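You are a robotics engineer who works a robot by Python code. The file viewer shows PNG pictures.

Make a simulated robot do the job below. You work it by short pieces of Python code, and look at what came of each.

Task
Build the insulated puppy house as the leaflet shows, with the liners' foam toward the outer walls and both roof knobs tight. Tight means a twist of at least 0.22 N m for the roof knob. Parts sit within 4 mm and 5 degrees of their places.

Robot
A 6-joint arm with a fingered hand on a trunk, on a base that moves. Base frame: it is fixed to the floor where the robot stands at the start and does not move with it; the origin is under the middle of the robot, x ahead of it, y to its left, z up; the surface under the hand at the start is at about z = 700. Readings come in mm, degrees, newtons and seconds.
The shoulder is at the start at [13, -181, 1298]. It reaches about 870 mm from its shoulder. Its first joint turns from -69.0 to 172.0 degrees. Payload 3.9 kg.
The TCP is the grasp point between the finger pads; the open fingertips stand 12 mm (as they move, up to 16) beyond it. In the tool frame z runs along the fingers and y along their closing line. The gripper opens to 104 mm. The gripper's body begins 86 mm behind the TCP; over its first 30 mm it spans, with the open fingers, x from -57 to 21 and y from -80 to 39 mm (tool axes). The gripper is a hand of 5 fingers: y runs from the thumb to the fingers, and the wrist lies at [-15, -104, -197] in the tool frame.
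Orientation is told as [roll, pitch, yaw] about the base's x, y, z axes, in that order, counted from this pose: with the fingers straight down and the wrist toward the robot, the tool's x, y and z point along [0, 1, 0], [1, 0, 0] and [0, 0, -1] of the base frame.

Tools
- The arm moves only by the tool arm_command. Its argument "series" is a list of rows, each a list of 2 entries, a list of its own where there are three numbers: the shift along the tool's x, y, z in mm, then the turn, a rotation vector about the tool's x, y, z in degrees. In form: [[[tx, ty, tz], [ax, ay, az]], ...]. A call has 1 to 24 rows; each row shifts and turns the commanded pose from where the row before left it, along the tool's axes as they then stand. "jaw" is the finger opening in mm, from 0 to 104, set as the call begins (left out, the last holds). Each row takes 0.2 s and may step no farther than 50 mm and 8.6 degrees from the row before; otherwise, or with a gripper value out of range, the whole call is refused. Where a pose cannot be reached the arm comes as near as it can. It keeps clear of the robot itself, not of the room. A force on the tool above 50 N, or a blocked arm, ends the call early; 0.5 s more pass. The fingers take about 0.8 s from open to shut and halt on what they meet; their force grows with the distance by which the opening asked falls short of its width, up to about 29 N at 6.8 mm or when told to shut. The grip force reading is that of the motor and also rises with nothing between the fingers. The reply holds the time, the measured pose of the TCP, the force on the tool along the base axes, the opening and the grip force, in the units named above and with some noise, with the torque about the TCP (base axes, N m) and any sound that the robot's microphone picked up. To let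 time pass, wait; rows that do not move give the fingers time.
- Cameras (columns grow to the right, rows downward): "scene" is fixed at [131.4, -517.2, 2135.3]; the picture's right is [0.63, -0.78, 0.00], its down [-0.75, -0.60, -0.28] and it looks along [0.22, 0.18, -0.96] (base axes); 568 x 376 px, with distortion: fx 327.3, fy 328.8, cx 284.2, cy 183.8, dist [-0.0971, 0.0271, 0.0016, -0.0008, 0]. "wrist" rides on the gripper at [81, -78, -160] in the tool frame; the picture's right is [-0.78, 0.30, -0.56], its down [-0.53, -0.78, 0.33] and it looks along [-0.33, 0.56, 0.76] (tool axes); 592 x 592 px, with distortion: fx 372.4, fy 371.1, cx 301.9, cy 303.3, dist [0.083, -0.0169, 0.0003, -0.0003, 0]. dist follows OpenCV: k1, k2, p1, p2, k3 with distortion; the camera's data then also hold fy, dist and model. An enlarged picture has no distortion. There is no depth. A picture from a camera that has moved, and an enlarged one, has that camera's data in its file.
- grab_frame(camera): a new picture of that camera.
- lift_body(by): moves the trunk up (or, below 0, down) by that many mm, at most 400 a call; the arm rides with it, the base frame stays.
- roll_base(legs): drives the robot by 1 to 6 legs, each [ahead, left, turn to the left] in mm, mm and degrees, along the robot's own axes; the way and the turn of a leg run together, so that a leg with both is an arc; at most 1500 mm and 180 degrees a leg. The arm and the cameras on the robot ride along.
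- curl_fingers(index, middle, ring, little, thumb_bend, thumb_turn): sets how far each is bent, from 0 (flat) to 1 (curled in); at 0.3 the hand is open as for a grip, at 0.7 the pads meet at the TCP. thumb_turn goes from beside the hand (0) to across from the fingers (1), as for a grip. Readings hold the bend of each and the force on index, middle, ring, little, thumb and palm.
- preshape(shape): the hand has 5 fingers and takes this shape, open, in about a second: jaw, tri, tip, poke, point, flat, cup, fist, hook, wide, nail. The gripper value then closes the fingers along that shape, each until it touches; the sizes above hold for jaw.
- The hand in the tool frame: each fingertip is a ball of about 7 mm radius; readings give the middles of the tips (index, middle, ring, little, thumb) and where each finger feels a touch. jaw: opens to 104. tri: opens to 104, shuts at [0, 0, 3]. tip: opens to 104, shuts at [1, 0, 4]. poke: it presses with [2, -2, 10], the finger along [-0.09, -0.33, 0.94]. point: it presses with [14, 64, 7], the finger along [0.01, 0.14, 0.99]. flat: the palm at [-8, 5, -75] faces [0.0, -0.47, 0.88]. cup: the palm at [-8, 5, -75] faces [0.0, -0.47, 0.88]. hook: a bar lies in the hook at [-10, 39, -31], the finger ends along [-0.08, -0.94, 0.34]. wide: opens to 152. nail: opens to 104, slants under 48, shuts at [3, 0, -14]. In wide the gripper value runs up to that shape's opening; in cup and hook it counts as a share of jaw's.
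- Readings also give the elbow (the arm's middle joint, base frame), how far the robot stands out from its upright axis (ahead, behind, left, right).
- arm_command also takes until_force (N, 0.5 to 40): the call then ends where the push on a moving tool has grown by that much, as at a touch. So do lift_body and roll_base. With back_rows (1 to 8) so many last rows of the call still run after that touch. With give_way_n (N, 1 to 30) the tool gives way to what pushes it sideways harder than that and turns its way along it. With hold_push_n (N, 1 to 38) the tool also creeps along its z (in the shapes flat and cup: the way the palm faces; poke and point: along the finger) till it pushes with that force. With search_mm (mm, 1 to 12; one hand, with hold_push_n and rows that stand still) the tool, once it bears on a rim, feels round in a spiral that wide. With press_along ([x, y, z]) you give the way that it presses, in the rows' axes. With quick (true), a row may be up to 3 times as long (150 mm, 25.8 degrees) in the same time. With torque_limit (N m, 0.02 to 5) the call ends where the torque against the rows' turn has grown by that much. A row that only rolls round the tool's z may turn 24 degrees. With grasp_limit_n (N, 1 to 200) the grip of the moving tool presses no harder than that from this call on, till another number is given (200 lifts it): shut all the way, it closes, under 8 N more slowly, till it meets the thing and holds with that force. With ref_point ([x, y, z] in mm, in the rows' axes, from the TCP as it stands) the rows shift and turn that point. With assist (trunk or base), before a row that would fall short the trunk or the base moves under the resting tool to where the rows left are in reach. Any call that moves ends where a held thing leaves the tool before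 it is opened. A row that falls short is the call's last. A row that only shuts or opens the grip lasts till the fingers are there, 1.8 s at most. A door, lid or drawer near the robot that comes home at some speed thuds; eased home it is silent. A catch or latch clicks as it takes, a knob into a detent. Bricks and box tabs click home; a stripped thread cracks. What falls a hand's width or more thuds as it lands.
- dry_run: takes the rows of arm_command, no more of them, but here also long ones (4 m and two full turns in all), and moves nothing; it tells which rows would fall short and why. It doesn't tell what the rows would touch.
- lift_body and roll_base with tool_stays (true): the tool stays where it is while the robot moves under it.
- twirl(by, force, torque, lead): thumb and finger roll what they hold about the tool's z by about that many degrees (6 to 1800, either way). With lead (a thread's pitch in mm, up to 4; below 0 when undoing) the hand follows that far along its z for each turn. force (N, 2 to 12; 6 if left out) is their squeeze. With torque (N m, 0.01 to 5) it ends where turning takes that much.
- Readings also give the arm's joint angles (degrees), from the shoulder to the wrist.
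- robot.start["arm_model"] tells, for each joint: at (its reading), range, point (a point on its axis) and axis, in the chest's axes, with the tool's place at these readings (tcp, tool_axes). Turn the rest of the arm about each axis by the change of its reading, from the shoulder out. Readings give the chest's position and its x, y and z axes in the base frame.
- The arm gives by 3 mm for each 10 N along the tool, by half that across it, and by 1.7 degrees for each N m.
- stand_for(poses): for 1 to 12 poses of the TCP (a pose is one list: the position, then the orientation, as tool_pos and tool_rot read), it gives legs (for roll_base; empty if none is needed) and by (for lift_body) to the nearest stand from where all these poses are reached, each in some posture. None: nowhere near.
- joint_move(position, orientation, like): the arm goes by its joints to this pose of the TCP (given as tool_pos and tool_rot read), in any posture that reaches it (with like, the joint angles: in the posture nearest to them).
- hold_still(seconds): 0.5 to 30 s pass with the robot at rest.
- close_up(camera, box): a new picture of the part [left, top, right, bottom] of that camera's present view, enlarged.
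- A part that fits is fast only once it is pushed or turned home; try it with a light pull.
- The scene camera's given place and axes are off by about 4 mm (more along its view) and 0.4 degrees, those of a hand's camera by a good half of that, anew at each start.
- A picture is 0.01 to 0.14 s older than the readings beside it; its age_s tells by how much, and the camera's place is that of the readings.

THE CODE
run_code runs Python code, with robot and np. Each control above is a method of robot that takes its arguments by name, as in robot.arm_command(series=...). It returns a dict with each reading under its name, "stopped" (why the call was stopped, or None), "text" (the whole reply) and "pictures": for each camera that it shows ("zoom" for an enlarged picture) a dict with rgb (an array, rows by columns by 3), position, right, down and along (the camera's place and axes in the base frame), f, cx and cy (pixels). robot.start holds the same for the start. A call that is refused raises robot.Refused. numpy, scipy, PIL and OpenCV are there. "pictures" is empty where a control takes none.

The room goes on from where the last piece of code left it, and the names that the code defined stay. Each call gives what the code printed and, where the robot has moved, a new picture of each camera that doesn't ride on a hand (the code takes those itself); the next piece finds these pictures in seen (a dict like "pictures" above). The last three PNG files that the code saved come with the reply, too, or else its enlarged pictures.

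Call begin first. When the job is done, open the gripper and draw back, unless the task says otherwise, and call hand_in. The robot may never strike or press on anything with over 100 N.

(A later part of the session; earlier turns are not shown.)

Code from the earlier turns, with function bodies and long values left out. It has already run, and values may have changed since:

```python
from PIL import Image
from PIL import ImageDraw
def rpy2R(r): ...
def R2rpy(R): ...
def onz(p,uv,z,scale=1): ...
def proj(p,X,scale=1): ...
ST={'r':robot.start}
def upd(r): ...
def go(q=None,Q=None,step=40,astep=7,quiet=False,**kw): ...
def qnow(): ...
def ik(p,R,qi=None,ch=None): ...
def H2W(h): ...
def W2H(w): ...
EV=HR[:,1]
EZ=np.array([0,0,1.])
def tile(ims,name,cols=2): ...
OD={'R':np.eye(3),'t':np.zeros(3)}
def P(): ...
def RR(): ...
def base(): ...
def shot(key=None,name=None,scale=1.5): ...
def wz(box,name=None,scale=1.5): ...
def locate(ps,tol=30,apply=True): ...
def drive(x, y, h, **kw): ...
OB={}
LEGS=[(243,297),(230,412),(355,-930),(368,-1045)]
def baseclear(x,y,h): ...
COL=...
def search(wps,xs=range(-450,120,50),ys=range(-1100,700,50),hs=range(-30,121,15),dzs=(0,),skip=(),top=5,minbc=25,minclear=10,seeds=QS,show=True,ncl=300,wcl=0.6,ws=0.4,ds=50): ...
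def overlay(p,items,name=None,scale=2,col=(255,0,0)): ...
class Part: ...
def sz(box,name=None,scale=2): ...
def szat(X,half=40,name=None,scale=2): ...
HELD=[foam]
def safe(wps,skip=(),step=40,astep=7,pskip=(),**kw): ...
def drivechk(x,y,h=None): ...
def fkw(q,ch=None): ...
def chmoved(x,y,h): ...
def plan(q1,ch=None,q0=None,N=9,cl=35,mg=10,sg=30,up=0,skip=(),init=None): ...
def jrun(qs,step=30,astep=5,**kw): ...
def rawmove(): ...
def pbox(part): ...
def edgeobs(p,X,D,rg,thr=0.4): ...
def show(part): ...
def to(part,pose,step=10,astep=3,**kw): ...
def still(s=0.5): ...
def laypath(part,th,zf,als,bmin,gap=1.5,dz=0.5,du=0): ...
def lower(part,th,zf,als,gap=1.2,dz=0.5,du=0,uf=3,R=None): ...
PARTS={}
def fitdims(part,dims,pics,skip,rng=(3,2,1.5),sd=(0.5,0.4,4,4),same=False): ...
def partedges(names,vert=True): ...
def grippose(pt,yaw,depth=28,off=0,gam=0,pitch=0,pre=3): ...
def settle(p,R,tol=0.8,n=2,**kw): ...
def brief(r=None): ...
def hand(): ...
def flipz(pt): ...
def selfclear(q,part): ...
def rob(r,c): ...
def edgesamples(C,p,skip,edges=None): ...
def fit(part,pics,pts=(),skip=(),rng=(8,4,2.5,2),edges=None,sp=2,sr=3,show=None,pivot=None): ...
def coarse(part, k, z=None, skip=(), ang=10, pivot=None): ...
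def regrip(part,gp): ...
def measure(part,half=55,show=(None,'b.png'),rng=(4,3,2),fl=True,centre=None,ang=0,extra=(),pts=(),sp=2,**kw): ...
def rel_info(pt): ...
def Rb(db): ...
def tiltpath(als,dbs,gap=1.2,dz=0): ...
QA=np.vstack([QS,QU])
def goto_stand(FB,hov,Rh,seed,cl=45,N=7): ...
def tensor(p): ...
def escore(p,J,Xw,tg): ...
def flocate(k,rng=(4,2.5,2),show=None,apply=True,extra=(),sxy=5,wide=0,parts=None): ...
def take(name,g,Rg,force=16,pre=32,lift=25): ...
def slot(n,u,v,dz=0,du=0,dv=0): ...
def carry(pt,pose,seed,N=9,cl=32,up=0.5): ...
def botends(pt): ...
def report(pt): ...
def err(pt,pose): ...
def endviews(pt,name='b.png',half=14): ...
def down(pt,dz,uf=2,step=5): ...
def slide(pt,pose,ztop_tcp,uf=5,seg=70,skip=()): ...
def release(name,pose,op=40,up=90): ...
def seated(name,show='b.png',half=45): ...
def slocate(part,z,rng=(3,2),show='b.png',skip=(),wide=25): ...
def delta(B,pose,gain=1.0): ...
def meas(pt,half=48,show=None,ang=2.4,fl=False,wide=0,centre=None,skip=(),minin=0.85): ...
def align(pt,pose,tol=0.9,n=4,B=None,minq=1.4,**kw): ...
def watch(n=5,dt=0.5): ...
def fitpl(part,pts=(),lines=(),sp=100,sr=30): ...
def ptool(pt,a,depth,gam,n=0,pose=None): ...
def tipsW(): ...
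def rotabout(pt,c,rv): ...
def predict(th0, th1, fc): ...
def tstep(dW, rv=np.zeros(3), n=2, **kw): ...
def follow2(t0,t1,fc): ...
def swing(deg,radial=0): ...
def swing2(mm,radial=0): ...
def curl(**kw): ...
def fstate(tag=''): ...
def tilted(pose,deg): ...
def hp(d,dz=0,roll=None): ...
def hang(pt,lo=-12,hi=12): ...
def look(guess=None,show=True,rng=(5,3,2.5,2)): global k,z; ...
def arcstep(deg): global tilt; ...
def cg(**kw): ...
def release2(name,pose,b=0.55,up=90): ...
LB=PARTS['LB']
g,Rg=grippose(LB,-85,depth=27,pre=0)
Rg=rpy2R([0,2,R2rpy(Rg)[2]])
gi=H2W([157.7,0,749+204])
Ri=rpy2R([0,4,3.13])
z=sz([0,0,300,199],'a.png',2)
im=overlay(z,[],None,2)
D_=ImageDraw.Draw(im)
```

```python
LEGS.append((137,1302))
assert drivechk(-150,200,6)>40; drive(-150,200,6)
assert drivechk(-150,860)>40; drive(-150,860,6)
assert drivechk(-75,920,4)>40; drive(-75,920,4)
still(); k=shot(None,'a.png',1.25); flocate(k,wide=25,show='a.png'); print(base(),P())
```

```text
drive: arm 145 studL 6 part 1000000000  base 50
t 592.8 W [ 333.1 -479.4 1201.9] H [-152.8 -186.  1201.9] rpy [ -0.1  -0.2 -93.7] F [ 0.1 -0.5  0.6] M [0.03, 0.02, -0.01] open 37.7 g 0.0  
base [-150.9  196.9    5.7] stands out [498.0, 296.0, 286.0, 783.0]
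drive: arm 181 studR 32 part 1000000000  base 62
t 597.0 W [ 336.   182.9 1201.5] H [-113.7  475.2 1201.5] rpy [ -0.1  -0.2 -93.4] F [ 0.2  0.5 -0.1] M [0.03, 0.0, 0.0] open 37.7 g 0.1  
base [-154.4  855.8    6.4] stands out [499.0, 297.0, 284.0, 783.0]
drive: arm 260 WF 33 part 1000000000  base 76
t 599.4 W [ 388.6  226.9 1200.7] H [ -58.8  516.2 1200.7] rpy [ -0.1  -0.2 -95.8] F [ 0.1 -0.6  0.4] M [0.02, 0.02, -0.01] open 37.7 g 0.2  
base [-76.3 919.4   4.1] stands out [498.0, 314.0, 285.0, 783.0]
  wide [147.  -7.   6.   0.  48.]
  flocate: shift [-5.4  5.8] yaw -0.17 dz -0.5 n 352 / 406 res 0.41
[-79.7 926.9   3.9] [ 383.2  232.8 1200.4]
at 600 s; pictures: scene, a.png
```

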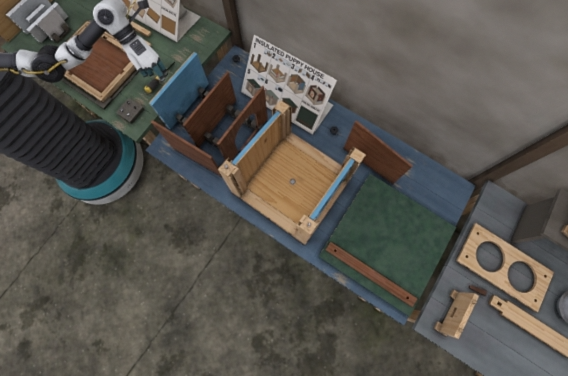

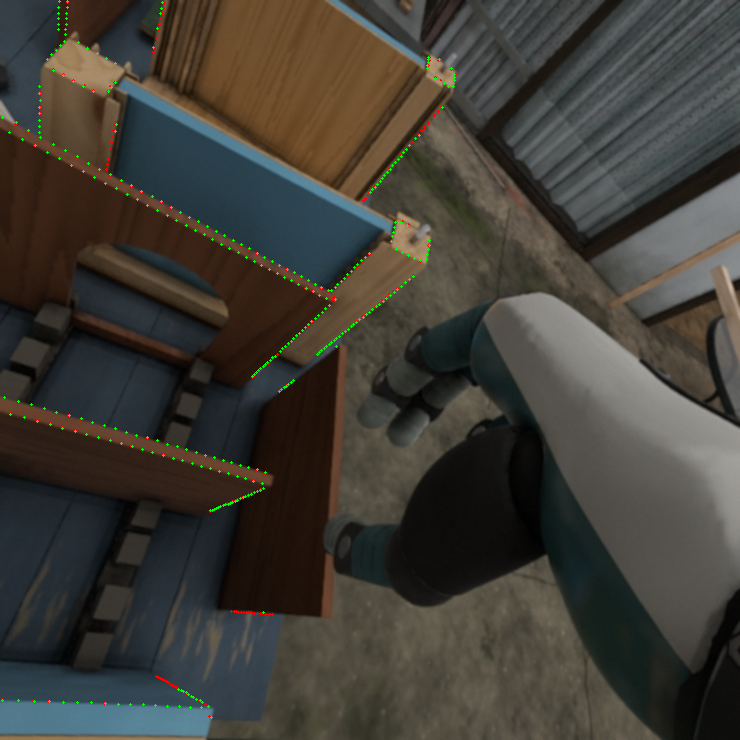

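```python
def gpose(pt,yaw,depth=27,off=0,roll=0,pitch=2,pre=1.5):
    g,Rg=grippose(pt,yaw,depth=depth,off=off,pre=0); Rg=rpy2R([roll,pitch,R2rpy(Rg)[2]+pre]); return g+Rg[:,0]*2,Rg
g,Rg=gpose(LB,-85)
cg(index=0.52,middle=0.52,thumb_bend=0.51)
r=safe([(g+EZ*150,Rg),(g+EZ*65,Rg)],step=30)
still(); k=shot(); flocate(k); z=szat(LB.c().mean(0),45)
A=Part(LB.loc,LB.R,LB.t); fit(A,[k,z],rng=(4,2.5,2),sp=2,sr=1,skip=('LB',),pivot=LB.c().mean(0),show=('a.png','b.png')); print(A.c().round(1)[[0,1,6,7]],LB.loc[[0,1,6,7]])
```

```text
curl [0.52, 0.52, 0.97, 0.96, 0.52, 1.0] ff [0.0, 0.0, 0.0, 0.0, 0.0, 0.0] open 47.9 F [-0.4  0.3  0.7] 
  check: margin 15 err 0 sig 67 dq 3 arm 75 LB 32  q [ 42.  29.  50. -11. -82.  70.]
t 603.9 W [472.4 363.4 984.2] H [ 32.4 647.9 984.2] rpy [  0.2   2.  -83.6] F [-0.5  0.3 -0.7] M [-0.01, 0.02, 0.01] open 47.9 g 0.0  
  flocate: shift [ 3.  -0.6] yaw -0.12 dz -0.2 n 271 / 285 res 0.41
  fit: d [0.4 0.1 0.2] rot [-0.1, 0.2, 0.02] n ['69/75', '190/200'] res 0.18 inl 0.98
[[321.9 340.7 715.8]
 [322.7 341.1 946.3]
 [620.8 387.8 714.6]
 [621.6 388.2 945.2]] [[-151.   -10.1    0. ]
 [-151.   -10.1  230.6]
 [ 151.    10.1    0. ]
 [ 151.    10.1  230.6]]
at 604 s; pictures: scene, a.png, b.png
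```

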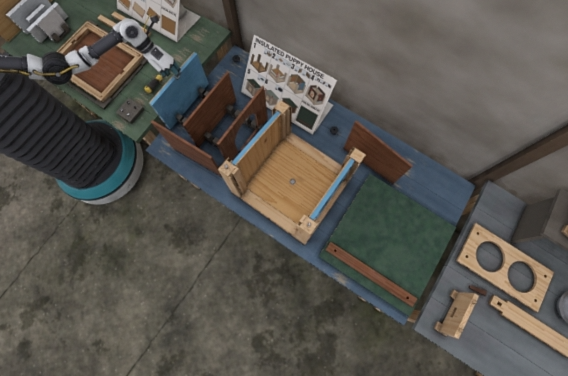

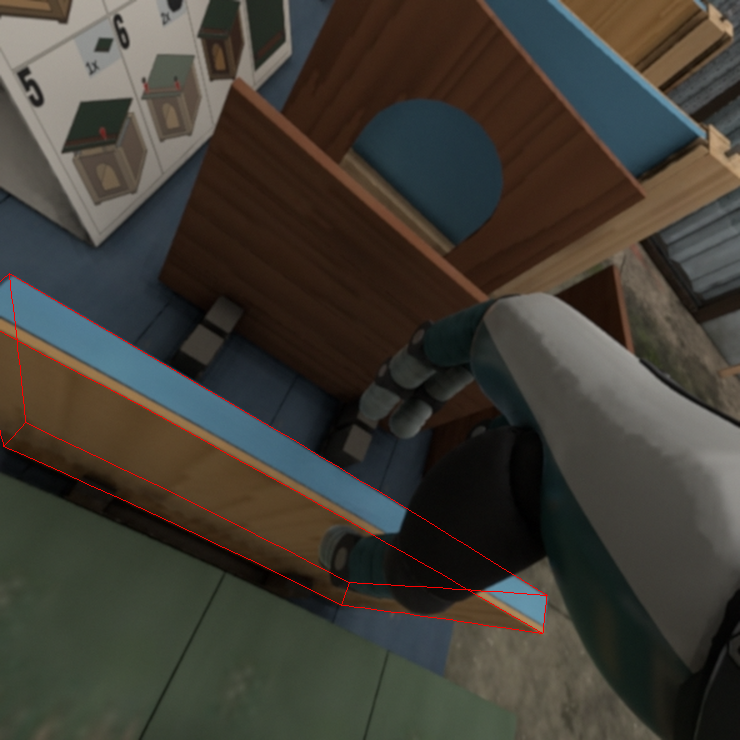

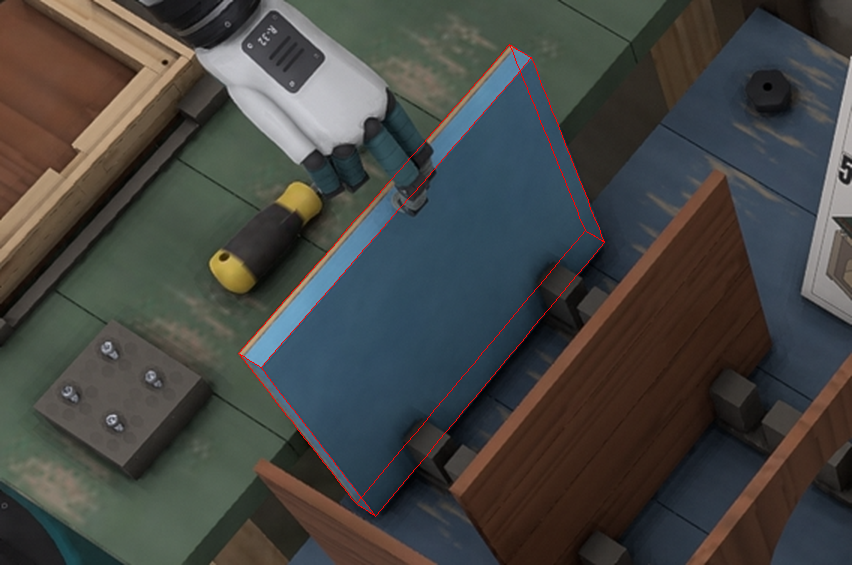

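```python
def take2(name,g,Rg,force=21,pre=(0.6,0.585),shut=0.76,lift=60,uf=6):
    pt=PARTS[name]
    safe([(g,Rg)],skip=(name,),step=12,until_force=3); assert not ST['r']['stopped']; settle(g,Rg)
    upd(robot.arm_command(series=[[[0,0,0],[0,0,0]]],grasp_limit_n=force))
    cg(index=pre[0],middle=pre[0],thumb_bend=pre[1]); cg(index=shut,middle=shut,thumb_bend=shut); still(0.8); hand()
    OB.pop(name)
    if pt.R[:,1]@RR()[:,1]<0: flipz(pt)
    pt.attach(); HELD[:]=[pt]
    if lift: safe([(P()+EZ*lift,None)],step=5,until_force=uf,pskip=('table','green')); hand()
g,Rg=gpose(LB,-85,pitch=4.5,pre=2.5)
take2('LB',g,Rg)
B=meas(LB,show=('a.png','b.png'),skip=('LB',))
```

```text
check: margin 33 err 0 sig 53 dq 6 arm 123 WB 34  q [ 43.  28.  35. -11. -70.  71.]
t 607.6 W [473.7 366.4 918.1] H [ 33.7 650.8 918.1] rpy [ -0.5   4.5 -82.1] F [-1.7  0.1 -0.7] M [0.0, -0.03, 0.0] open 47.9 g 0.0  
  curl [0.6, 0.6, 0.97, 0.96, 0.58, 1.0] ff [0.1, 0.0, 0.1, 0.0, 0.0, 0.0] open 29.1 F [-0.2 -0.2  1.2] 
  curl [0.65, 0.67, 0.97, 0.96, 0.67, 1.0] ff [7.8, 7.6, 0.0, 0.1, 15.7, 0.0] open 15.4 F [ 0.7 -0.1  0.2] 
  open 15.3 g 15.7 ff [7.9, 7.6, 0.0, 0.0, 15.8, 0.0] touch [[6.5, 10.1, 3.7], [-10.3, 8.7, 1.9], None, None, [-0.6, -9.4, 3.9]]
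  check: margin 34 err 0 sig 55 dq 5 arm 123 WB 34 part 87 WF q [ 41.  30.  49.  -8. -81.  68.]
t 614.7 W [472.6 364.5 979.6] H [ 32.6 649.  979.6] rpy [  0.1   4.5 -82.3] F [ 0.  1. -1.] M [-0.04, -0.01, 0.01] open 15.4 g 16.1  
  open 15.4 g 16.1 ff [8.1, 7.6, 0.0, 0.1, 15.9, 0.0] touch [[7.3, 10.7, 4.2], [-11.3, 9.1, 1.7], None, None, [-1.1, -10.1, 3.6]]
  q [1.0, 0.76] slip [-2.   1.9 -0.6] scene-hand [0.9 1.1 0.2] | ends [175.5 644.5 771.1] [-126.3  638.9  781.4] lean [1.9 2.3]
at 615 s; pictures: scene, a.png, b.png
```

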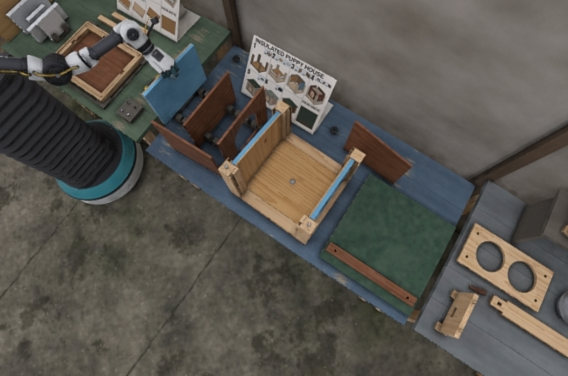

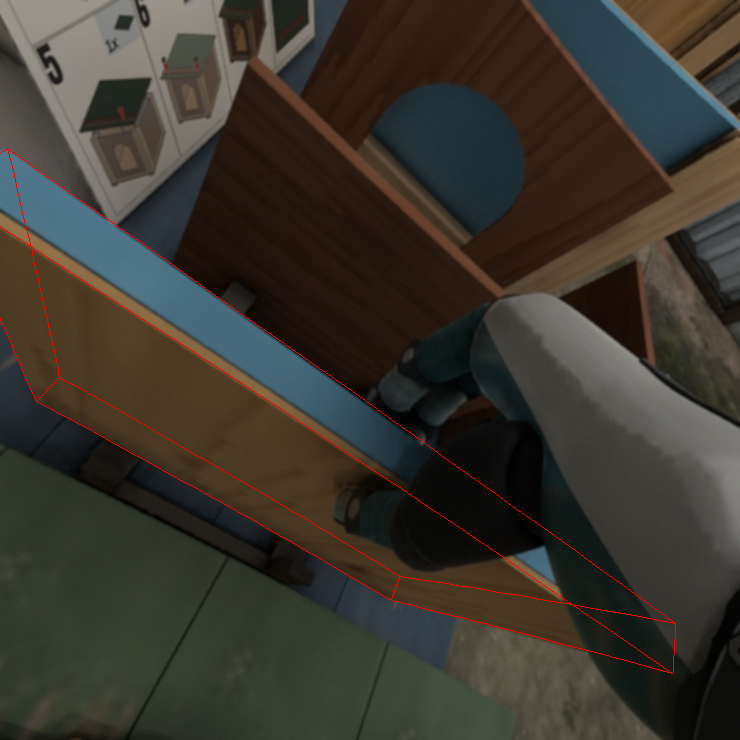

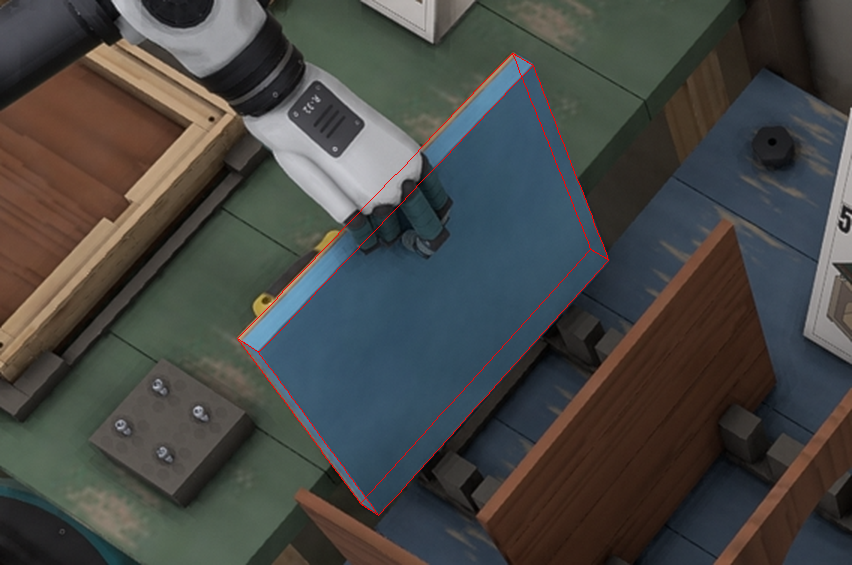

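```python
r=safe([(P()+EZ*120,None),(np.array([455,330,1295]),rpy2R([2,4.5,-82.5]))],step=22,pskip=('green','table'))
assert drivechk(-150,860,6)>18; drive(-150,860,6)
assert drivechk(-160,100,6)>18; drive(-160,100,6); LB.follow(); hand()
```

```text
check: margin 9 err 0 sig 77 dq 5 arm 143 WB 33 part 63 WF q [  75.   36.   51.  -16. -106.   46.]
t 619.6 W [ 454.7  330.  1296.4] H [  12.8  615.5 1296.4] rpy [  2.    4.4 -82.6] F [ 0.   0.5 -1.4] M [-0.02, 0.0, -0.01] open 15.4 g 15.7  
drive: arm 334 WF 8 part 113 WF base 75
t 622.1 W [ 405.3  286.3 1294.6] H [ -38.9  574.6 1294.6] rpy [  1.9   4.4 -80.2] F [ 0.2  0.1 -2.5] M [0.02, 0.01, -0.02] open 15.4 g 16.0  
base [-145.   862.3    6. ] stands out [555.0, 284.0, 284.0, 688.0]
drive: arm 206 studL 8 part 34 studR base 66
t 628.0 W [ 377.9 -472.2 1295.8] H [-107.7 -181.3 1295.8] rpy [  1.9   4.4 -80.5] F [ 0.1  0.7 -1.4] M [-0.01, -0.01, 0.0] open 15.4 g 15.9  
base [-173.1  103.4    5.8] stands out [555.0, 284.0, 284.0, 686.0]
  open 15.4 g 15.9 ff [8.0, 7.8, 0.0, 0.1, 15.9, 0.1] touch [[7.1, 10.3, 3.5], [-11.0, 9.0, 2.8], None, None, [-0.6, -9.4, 3.7]]
at 628 s; pictures: scene
```

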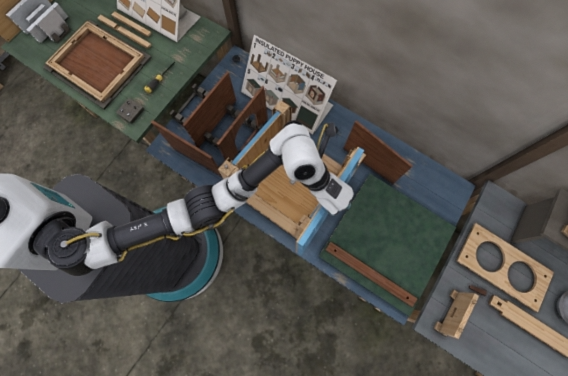

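```python
B=meas(LB,skip=('LB',),wide=20)
FB=(-100,-200,15); hov,Rh=LB.tool_for(*slot('+u',130,0,345)); ch=chmoved(*FB); qh,e=ik(hov,Rh,np.array([78,2,49,-5,-94,8.]),ch); print(qh,e,R2rpy(Rh))
qs=plan(qh,N=7,cl=35,up=0.6); print('self',min(round(selfclear(q,LB)) for q in qs),'tilt',max(np.degrees(np.arccos((fkw(q)[1]@LB.rel[0])[2,2])) for q in qs))
jrun(qs,step=35,astep=5); hand()
assert drivechk(*FB)>20; drive(*FB); LB.follow()
z=szat(LB.c().mean(0),60); slocate(LB,z,wide=25,skip=('LB',))
```

```text
q [0.97, 0.96] slip [-0.1  0.5 -0.3] scene-hand [-7.1 -9.8  0. ] | ends [  32.8 -195.1 1089.6] [-269. -205. 1093.] lean [0.6 2.3]
[  78.3    2.6   56.4   -0.1 -103.9    6.4] 0.03429113510091438 [2.7 6.4 7.1]
self 72 tilt 0.9623471850571523
  check: margin 9 err 0 sig 79 dq 3 arm 194 studL 8 part 32 studR q [  78.    3.   56.    0. -104.    6.]
t 633.2 W [ 510.7  -85.1 1296. ] H [  46.1  198.  1296. ] rpy [ 2.9  6.6 -2. ] F [-0.6 -0.7 -0.8] M [0.01, -0.03, 0.0] open 15.3 g 15.3  
  open 15.3 g 15.3 ff [7.9, 7.8, 0.0, 0.1, 15.7, 0.0] touch [[6.9, 9.4, 4.2], [-10.4, 9.2, 1.2], None, None, [0.1, -10.1, 4.6]]
drive: arm 185 studL 8 part 66 LF base 140
t 636.6 W [ 603.3 -278.1 1296.4] H [ 128.     0.3 1296.4] rpy [2.9 6.7 7.2] F [-0.5  0.2 -1.4] M [-0.01, 0.03, 0.01] open 15.3 g 15.7  
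base [-100.4 -203.1   14.8] stands out [718.0, 293.0, 293.0, 327.0]
  wide [ 45.   -1.  -14.    0.   10.8]
  fit: d [-0.  -0.6 -0. ] rot [-0.05, -0.15, -0.63] n ['100/122'] res 0.65 inl 0.68
  base now [-100.5 -210.1   14.2]
at 637 s; pictures: scene, b.png
```

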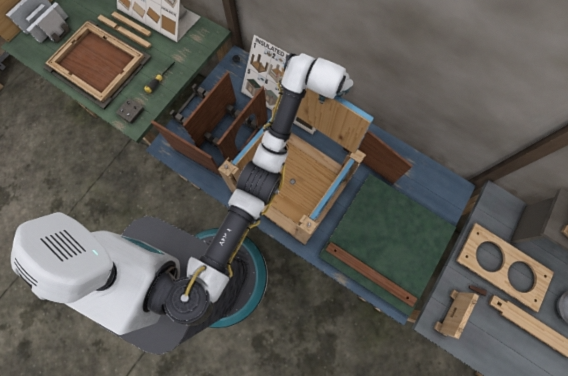

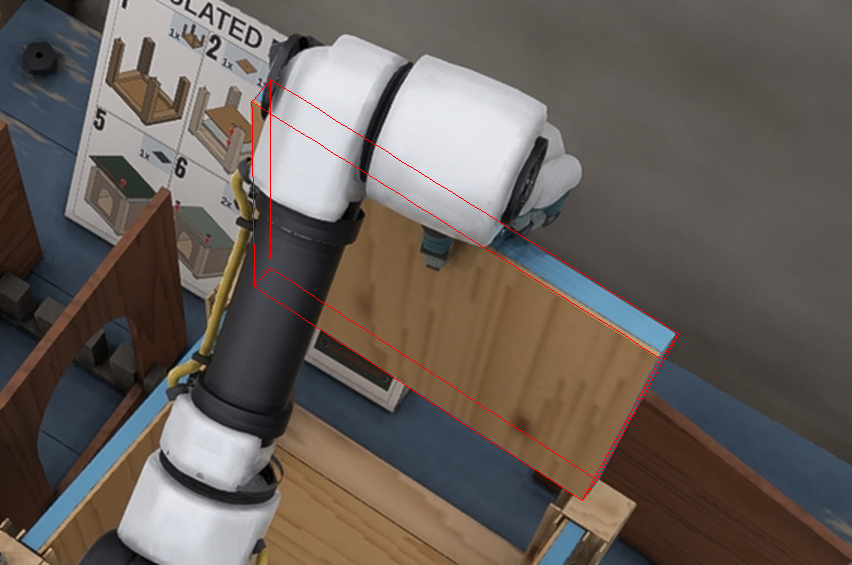

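```python
still(); k=shot(); locate([k]); flocate(k,show='c.png'); LB.follow()
B=meas(LB,skip=('LB',))
r=safe([LB.tool_for(*slot('+u',157.7,0,268))],step=15,astep=1.5,until_force=3)
B=meas(LB,show=('a.png','b.png'),skip=('LB',),fl=True)
```

```text
matches [136]
shift [-1.9  1. ] yaw -0.05 sd [1.1 1.2 2. ] res 0.41 rest [-0.  -0.  -0.3 -0.3  0.4 -0.3]
  flocate: shift [-0.9  2. ] yaw 0.00 dz -0.1 n 63 / 69 res 0.04
  q [0.93, 0.82] slip [-0.1 -0.7 -0.3] scene-hand [ 0.9 -1.7  0.1] | ends [ 127.8  135.7 1093.1] [ 123.3 -166.3 1093.3] lean [-0.3  0. ]
  check: margin 11 err 0 sig 75 dq 4 arm 213 studR 8 part 9 LF q [ 76.   2.  45.   1. -91.   6.]
t 642.0 W [ 632.6 -275.  1218.8] H [ 157.4    1.7 1218.8] rpy [2.9 6.9 7.6] F [ 0.6  0.4 -1.5] M [0.01, 0.02, 0.04] open 15.3 g 16.1  
  flocate: shift [0.5 1.9] yaw 0.05 dz -0.1 n 57 / 58 res 0.10
  q [0.96, 0.78] slip [-0.5  0.3 -0.2] scene-hand [ 1.  -2.4  0. ] | ends [ 159.1  148.4 1014.3] [ 159.3 -153.6 1016.8] lean [0.  0.5]
at 643 s; pictures: scene, c.png, a.png, b.png
```

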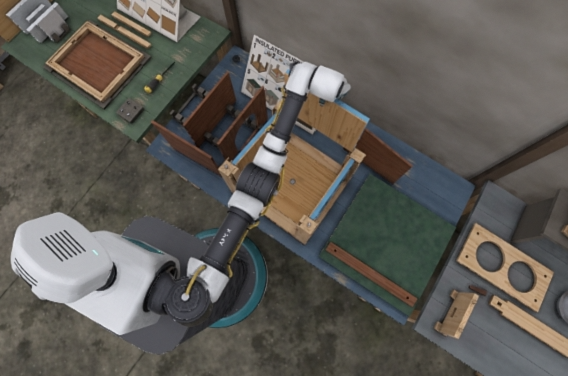

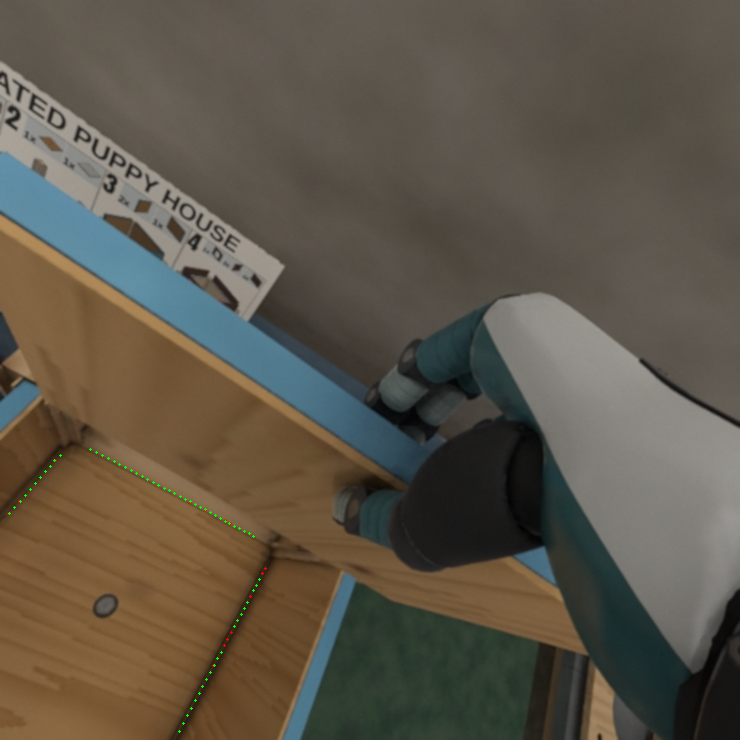

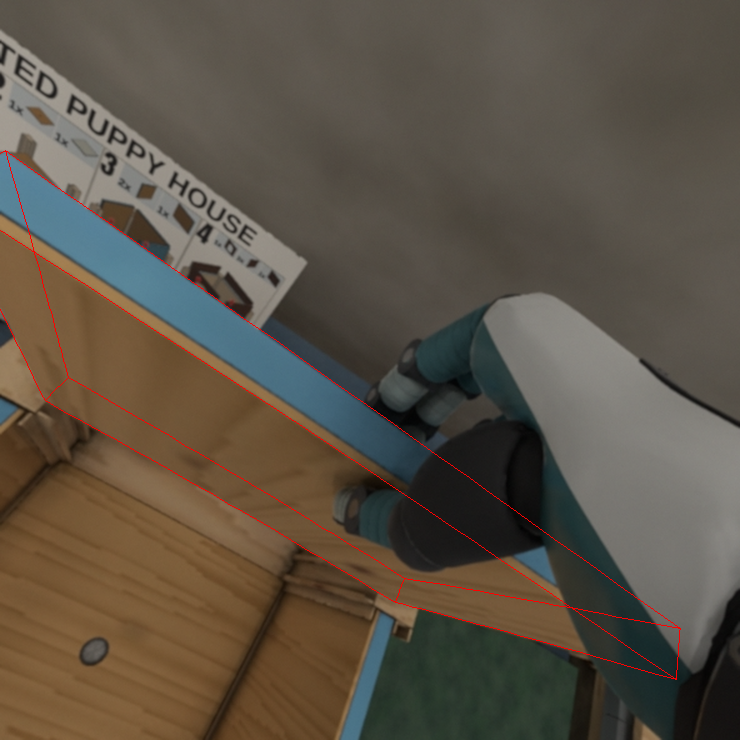

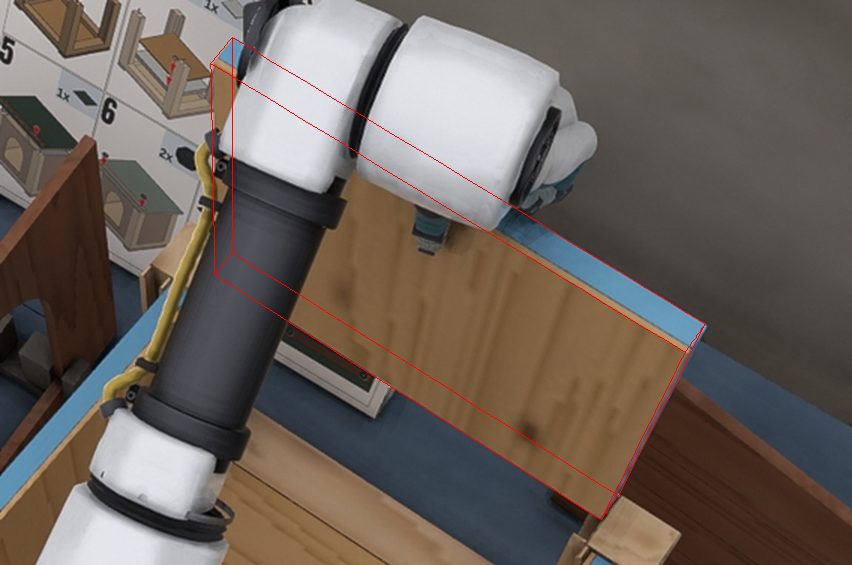

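```python
B=align(LB,slot('+u',157.7,0,243),B=B,skip=('LB',))
endviews(LB) if 0 else None
k=ST['k']; c=B.c()
def wzat(X,half=35,name=None,scale=1.0):
    kk=ST['k']; u=proj(kk,X)[0]; x0=np.clip(u[0]-half,0,592-2*half); y0=np.clip(u[1]-half,0,592-2*half); return wz([x0,y0,x0+2*half,y0+2*half],name,scale)
e1=wzat(c[0],45); e2=wzat(c[4],45); e3=szat(c[4],12)
tile([overlay(e,[c],None,1) for e in (e1,e2)],'a.png') if 0 else None
Image.fromarray(np.hstack([np.array(overlay(e,[c],None,1)) for e in (e1,e2)])).save('a.png'); overlay(e3,[c],'b.png',1.5)
```

```text
  q [0.89, 0.69] slip [ 0.  -0.2  0.1] scene-hand [ 0.1 -2.4  0. ] | ends [155.7 151.  991.6] [ 155.8 -150.9  991.5] lean [ 0.4 -0. ]
  q [0.87, 0.53] slip [ 0.   0.1 -0.1] scene-hand [ 1.4 -2.   0.1] | ends [159.8 151.5 991.8] [ 159.7 -150.4  992.3] lean [-0.1  0.1]
  q [0.91, 0.62] slip [-0.3  0.1  0.2] scene-hand [-0.3 -2.4 -0. ] | ends [156.4 149.6 992.2] [ 156.7 -152.4  993.2] lean [-0.1  0.2]
  q [0.87, 0.6] slip [ 0.1  0.1 -0.1] scene-hand [ 0.5 -2.2  0. ] | ends [159.4 150.1 990.7] [ 159.6 -151.9  991.6] lean [-0.1  0.2]
at 648 s; pictures: scene, a.png, b.png
```

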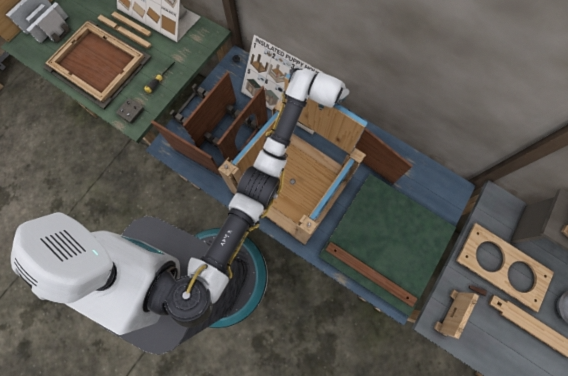

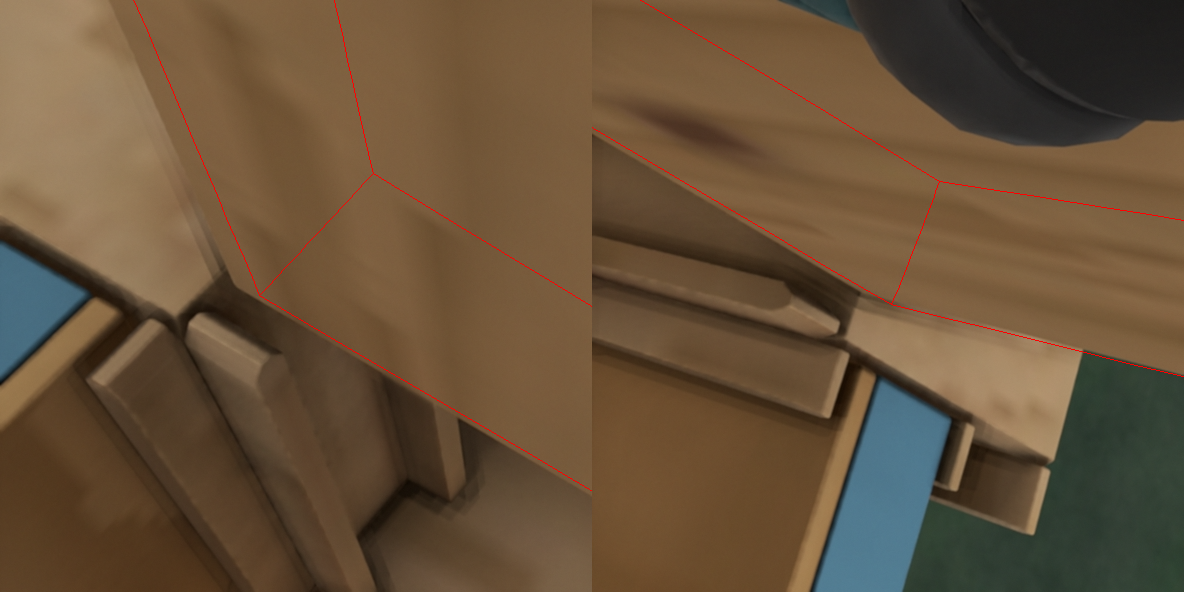

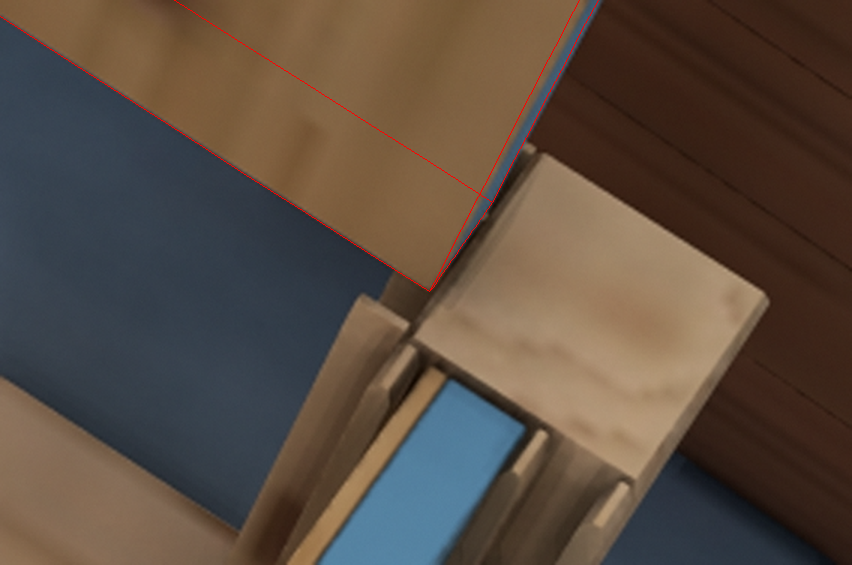

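```python
def align(pt,pose,tol=0.9,n=4,B=None,minq=1.3,**kw):
    B=B or meas(pt,**kw)
    for i in range(n):
        e=err(B,pose)
        if B.q<minq: print('  poor fit'); break
        if e[0]<tol and e[1]<2.5: break
        p,R=delta(B,pose,1.0 if max(e)>6 else 0.6); go(p,R,step=4,astep=1,quiet=True)
        B=meas(pt,**kw)
    return B
B=align(LB,slot('+u',157.7,0,243),B=B,skip=('LB',),tol=1.1)
ok=down(LB,30,uf=2,step=3); print(ok)
B=meas(LB,show=('a.png','b.png'),skip=('LB',)); hand()
```

```text
q [0.91, 0.61] slip [-0.1 -0.2 -0.1] scene-hand [ 1.  -2.4  0.1] | ends [156.8 151.  991. ] [ 157. -151.  991.] lean [ 0.2 -0. ]
t 651.2 W [ 633.1 -270.6 1166.2] H [ 158.2    6.1 1166.2] rpy [3.8 7.  7.7] F [ 0.4 -0.7 -2.2] M [0.0, -0.01, 0.02] open 15.3 g 15.9  
True
  q [0.96, 0.52] slip [-0.2  0.   0. ] scene-hand [-1.  -1.8 -0. ] | ends [156.4 152.8 962. ] [ 156.6 -149.2  962.4] lean [0.2 0.1]
  open 15.3 g 15.8 ff [8.0, 7.8, 0.0, 0.0, 15.8, 0.0] touch [[7.3, 9.8, 3.7], [-10.2, 8.3, 0.6], None, None, [0.2, -10.9, 4.2]]
at 652 s; pictures: scene, a.png, b.png
```

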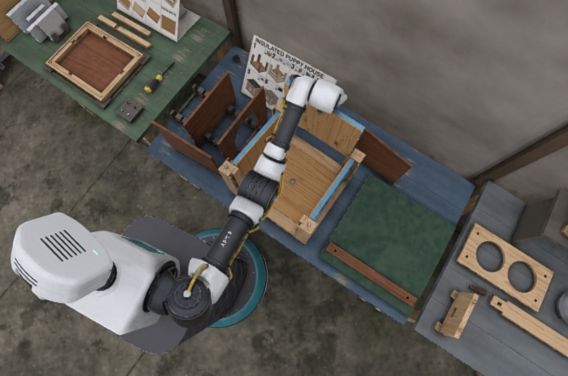

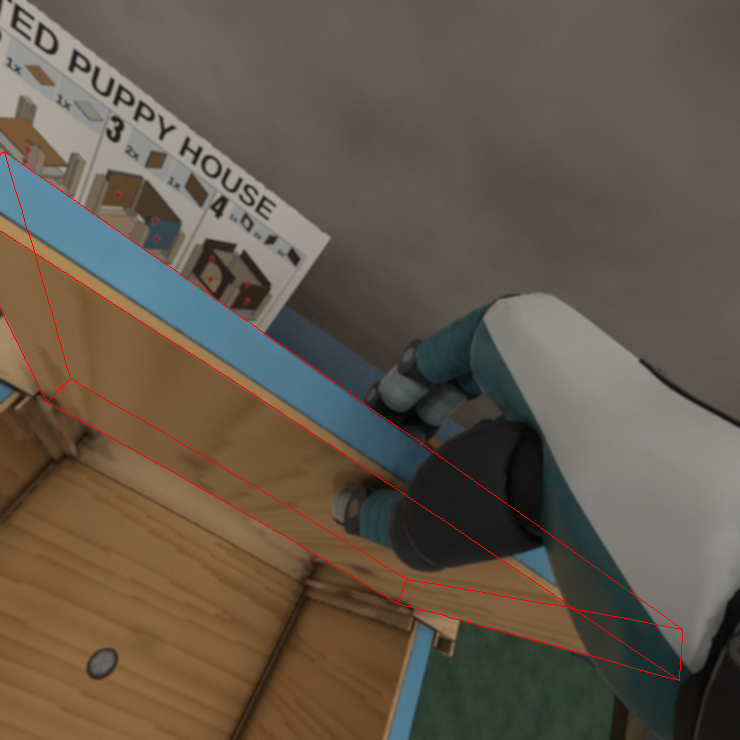

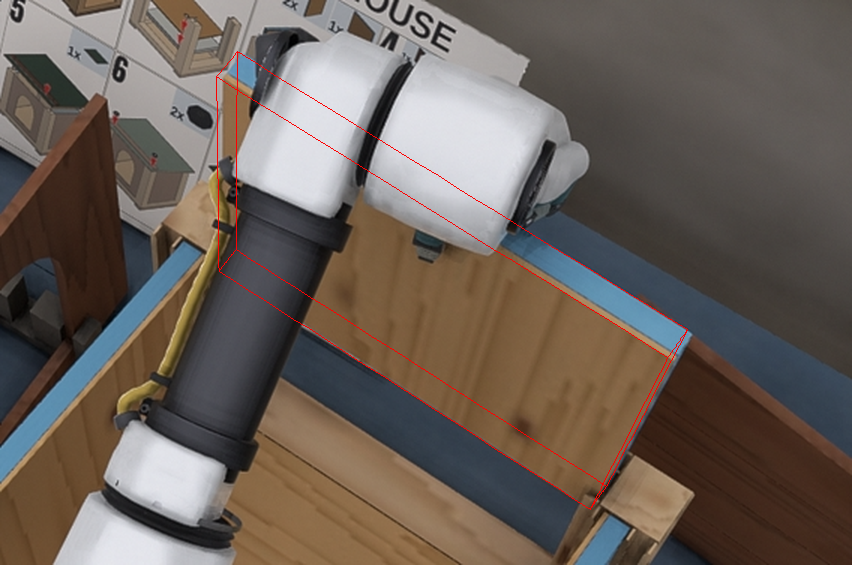

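```python
OD['t']=OD['t']-EV*3.0; LB.follow(); print(W2H(LB.c())[[0,2,4,6]],(P()-LB.t)@LB.R)
SL=slot('+u',157.7,0); r=slide(LB,SL,947,uf=5); hand(); print(qnow())
```

```text
[[ 147.5  151.6  962.1]
 [ 167.7  151.6  962.1]
 [ 147.8 -150.4  962.5]
 [ 168.  -150.4  962.4]] [ -1.9  -0.1 203.6]
  check: margin 26 err 0 sig 81 dq 3 arm 152 postFR 8  q [ 63.   3.  48.   2. -80.   6.]
t 655.4 W [ 631.7 -277.3 1093.9] H [ 156.4   -0.6 1093.9] rpy [3.9 7.  7.8] F [ 0.3  0.4 -1.6] M [0.02, 0.0, 0.02] open 15.3 g 15.8  
  check: margin 26 err 0 sig 68 dq 4 arm 116 LF 26  q [ 59.   3.  42.   2. -71.   6.]
t 659.0 W [ 633.6 -274.3 1024.6] H [ 158.4    2.3 1024.6] rpy [3.5 6.9 7.3] F [-0.7 -0.3 -2.5] M [-0.01, 0.03, 0.04] open 15.3 g 15.1  
  check: margin 21 err 0 sig 26 dq 8 arm 82 postBR 26  q [ 61.   2.  23.   2. -54.   6.]
t 663.1 W [ 633.9 -274.8  952.2] H [158.8   1.9 952.2] rpy [3.6 7.1 7.8] F [ 0.5 -0.1 -1.4] M [0.04, 0.01, 0.03] open 15.3 g 15.7 STOP: stopped in row 16: the force on the tool changed by as much as was asked; the commanded pose now lies on the row's line, as far along as the tool got
  open 15.3 g 15.7 ff [8.0, 7.7, 0.0, 0.0, 16.0, 0.0] touch [[7.1, 10.3, 3.2], [-10.7, 8.2, 1.1], None, None, [0.1, -11.6, 4.2]]
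[ 61.    2.1  24.6   1.5 -55.3   5.8]
at 663 s; pictures: scene
```

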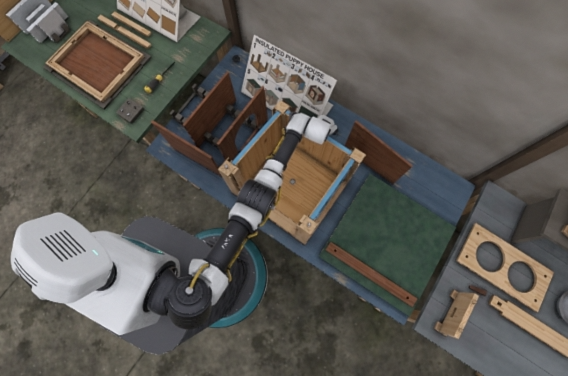

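```python
release2('LB',SL,up=130)
k,z=seated('LB',half=60); overlay(k,[LB.c()],'a.png',1.25)
u=proj(k,np.array([800,-130,880.]))[0]; print(u)
x0=np.clip(u[0]-70,0,592-140);y0=np.clip(u[1]-70,0,592-140); wz([x0,y0,x0+140,y0+140],'c.png',1.5)
```

```text
curl [0.56, 0.56, 0.97, 0.96, 0.56, 1.0] ff [0.1, 0.0, 0.0, 0.0, 0.1, 0.1] open 38.1 F [-0.  -0.3 -0.1] 
  check: margin 21 err 0 sig 26 dq 8 arm 84 postBR 26  q [ 62.   3.  46.   2. -78.   6.]
t 666.6 W [ 631.5 -276.1 1083.6] H [ 156.2    0.6 1083.6] rpy [3.6 7.  7.8] F [-0.2  0.3 -0.6] M [-0.01, 0.0, 0.04] open 37.8 g 0.2  
  flocate: shift [2.6 0.8] yaw 0.18 dz 0.1 n 61 / 64 res 0.44
  fit: d [ 1.3  0.2 -2.2] rot [0.02, 0.31, -0.31] n ['32/33', '41/41'] res 0.20 inl 1.00
  top corners [[150.3, 151.1, 977.5], [170.5, 150.9, 977.4], [148.7, -150.9, 977.3], [168.9, -151.0, 977.2]]
[180.1 193.3]
at 667 s; pictures: scene, b.png, a.png, c.png
```

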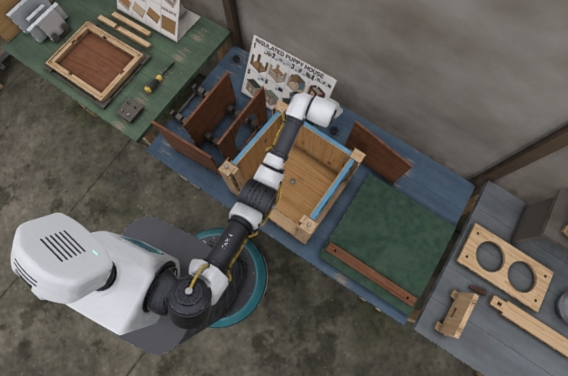

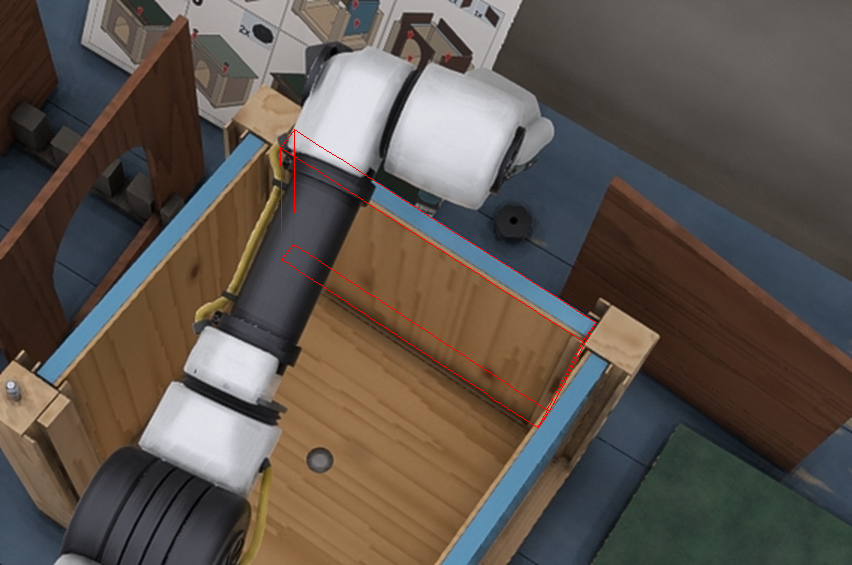

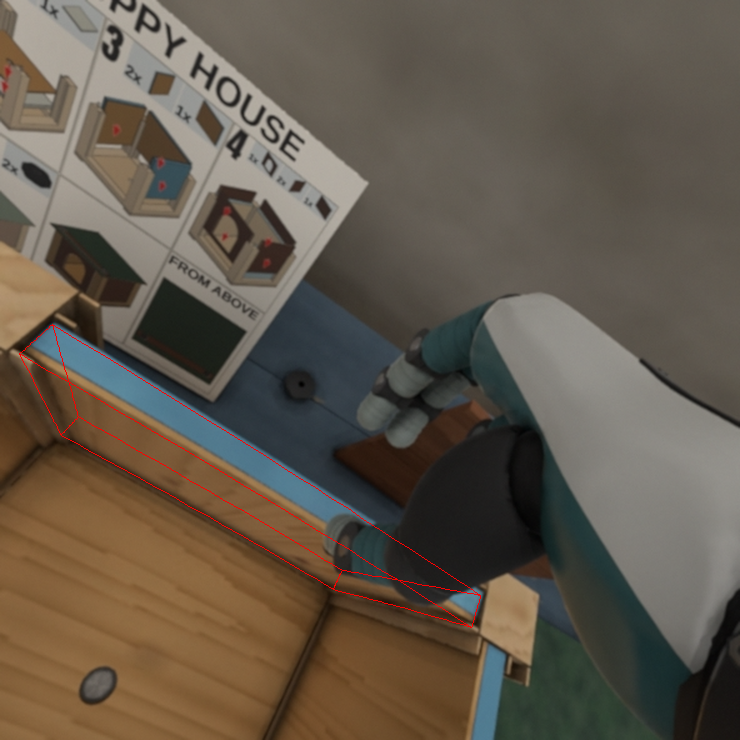

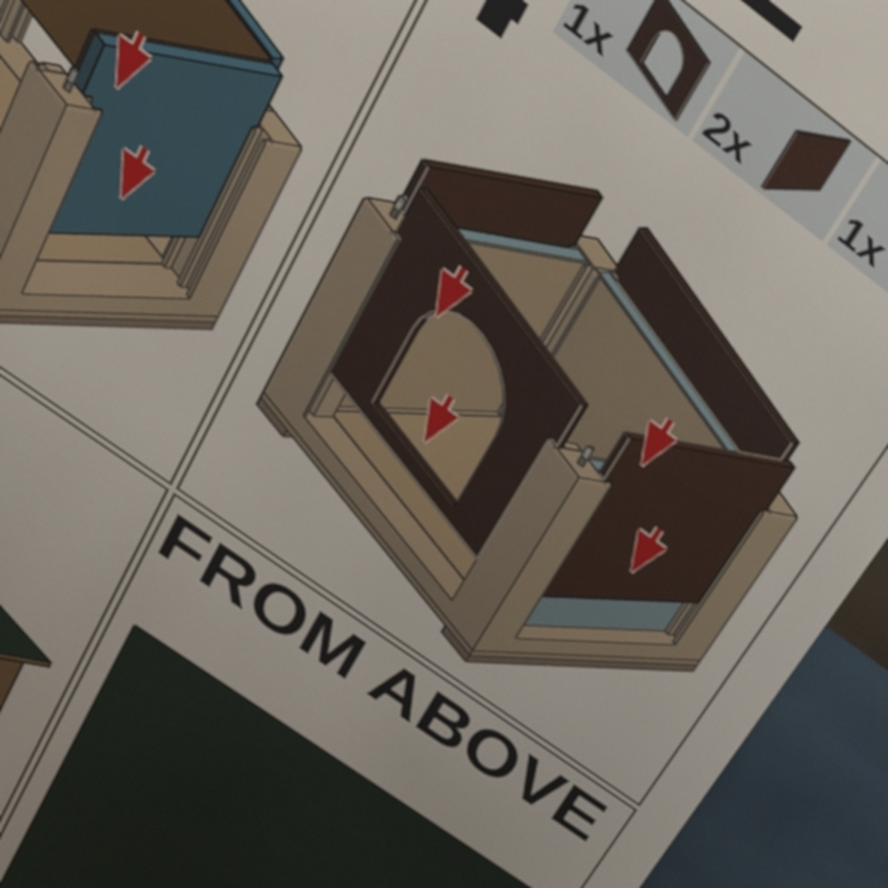

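```python
WF,WR,WB,WD=[PARTS[n] for n in ('WF','WR','WB','WD')]
for pt in (WF,WR,WB,WD): print(pt.loc[[0,1,6,7]].tolist())
print('right side'); gi=H2W([-3,-189.1,749+243]); Ri=rpy2R([0,3,95]); r1=search([(gi+EZ*330,Ri),(gi+EZ*25,Ri)],xs=range(-200,200,40),ys=range(-1400,-600,50),hs=range(30,121,15),seeds=QA,minbc=36,top=6)
print('left side'); gi=H2W([-3,189.1,749+243]); r2=search([(gi+EZ*330,Ri),(gi+EZ*25,Ri)],xs=range(-200,200,40),ys=range(-1100,-300,50),hs=range(30,121,15),seeds=QA,minbc=36,top=6)
print('WF'); g,Rg=gpose(WF,8,depth=15,pitch=3); r3=search([(g+EZ*100,Rg),(g,Rg),(g+EZ*300,Rg)],xs=range(-600,-200,40),ys=range(-200,600,50),hs=range(-15,61,15),seeds=QA,minbc=36,top=4,skip=('WF',))
print('WR'); g,Rg=gpose(WR,3,depth=15,pitch=3); r4=search([(g+EZ*100,Rg),(g,Rg),(g+EZ*300,Rg)],xs=range(-100,120,25),ys=range(-900,-100,50),hs=range(-15,76,15),dzs=(0,57),seeds=QA,minbc=36,top=6,skip=('WR',))
```

```text
[[-140.95095725420921, -4.667693909059023, 0.0], [-140.95095725420921, -4.667693909059023, 280.0958098658318], [140.95095725420921, 4.667693909059023, 0.0], [140.95095725420921, 4.667693909059023, 237.85330766896914]]
[[-140.90043213164398, -4.543636000884321, 0.0], [-140.90043213164398, -4.543636000884321, 275.46618972171484], [140.90043213164398, 4.543636000884321, 0.0], [140.90043213164398, 4.543636000884321, 235.28763331325067]]
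[[-150.77805225331204, -4.734478454256868, 0.0], [-150.77805225331204, -4.734478454256868, 228.89888243862427], [150.77805225331204, 4.734478454256868, 0.0], [150.77805225331204, 4.734478454256868, 228.89888243862427]]
[[-150.75236097962429, -4.781404266326527, 0.0], [-150.75236097962429, -4.781404266326527, 278.0341995579934], [150.75236097962429, 4.781404266326527, 0.0], [150.75236097962429, 4.781404266326527, 278.0341995579934]]
right side
15.0 (-40, -1100, 105, 0) m15 s37 cl97 LF [  88.   48.   40.   22. -100.  -28.] [ 33.  53.  54.  54. -67. -20.]
14.1 (-40, -950, 60, 0) m14 s57 cl97 LF [  88.    4.   41.   21. -101.  -30.] [ 56.   4.  48.  23. -77. -38.]
13.8 (-40, -900, 45, 0) m13 s40 cl97 LF [ 92.  -8.  33.  22. -98. -33.] [ 60.  -9.  40.  19. -76. -44.]
12.6 (-40, -1050, 90, 0) m12 s56 cl97 LF [  85.   33.   46.   23. -102.  -26.] [ 45.  35.  56.  40. -74. -25.]
12.5 (-120, -950, 75, 0) m15 s31 cl97 LF [ 93.  26.  31.  23. -99. -38.] [ 54.  28.  44.  38. -75. -41.]
12.5 (-40, -1000, 75, 0) m12 s62 cl97 LF [  86.   18.   46.   22. -102.  -27.] [ 51.  19.  53.  30. -77. -31.]
left side
17.5 (-40, -700, 90, 0) m17 s43 cl56 studR [ 90.  29.  37.  19. -97. -27.] [ 51.  31.  48.  34. -72. -26.]
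17.4 (-40, -650, 75, 0) m17 s47 cl60 studR [ 90.  14.  37.  19. -97. -27.] [ 56.  15.  46.  26. -73. -31.]
17.3 (40, -700, 75, 0) m21 s43 cl64 studR [ 91.   5.  33.  14. -93. -21.] [ 59.   5.  42.  17. -70. -25.]
15.9 (-40, -600, 60, 0) m18 s39 cl81 studR [ 92.   1.  32.  19. -95. -29.] [ 60.   1.  41.  20. -73. -37.]
15.5 (40, -750, 90, 0) m21 s38 cl63 studR [ 92.  20.  32.  13. -92. -21.] [ 56.  21.  43.  24. -69. -21.]
14.2 (-80, -500, 45, 0) m14 s47 cl86 LR [  90.   -6.   36.   24. -100.  -35.] [ 59.  -6.  43.  21. -78. -46.]
WF
21.2 (-520, 300, 45, 0) m21 s56 cl159 WD [ 25.  57.  65.  42. -67.  15.] [ 56.  57.  64.  32. -94.   6.]
20.7 (-480, 150, 30, 0) m20 s63 cl159 WD [ 51.  15.  56.   3. -74.  11.] [ 71.  15.  56.   1. -94.   8.]
20.6 (-440, 200, 15, 0) m20 s66 cl159 WD [ 53.   2.  55.  -1. -74.   4.] [ 72.   2.  56.  -1. -94.   3.]
20.4 (-480, 400, 30, 0) m20 s51 cl159 WD [ 40.  44.  59.  35. -71.  -2.] [ 66.  44.  58.  26. -95.  -6.]
WR
23.7 (0, -550, 30, 57) m24 s59 cl55 LF [ 61.   7.  48.  -9. -77.  22.] [ 85.   7.  38. -11. -90.  18.]
23.0 (-50, -650, 60, 57) m23 s57 cl49 LF [ 51.  38.  52.   5. -80.  33.] [ 82.  35.  40.  -8. -92.  22.]
22.7 (-25, -600, 45, 57) m22 s64 cl51 LF [ 57.  22.  51.  -3. -79.  28.] [ 83.  20.  41. -10. -92.  20.]
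22.4 (-25, -450, 30, 57) m25 s56 cl37 studR [ 60.  18.  49.   1. -76.  15.] [ 85.  17.  38.  -5. -89.  10.]
22.4 (-50, -500, 45, 57) m22 s63 cl46 studR [ 53.  33.  55.   8. -79.  22.] [ 81.  31.  44.  -3. -93.  13.]
22.3 (25, -600, 30, 57) m22 s67 cl52 LF [ 60.   1.  50. -14. -79.  26.] [ 83.   1.  41. -14. -93.  22.]
at 667 s; pictures: none, as the robot has not moved
```

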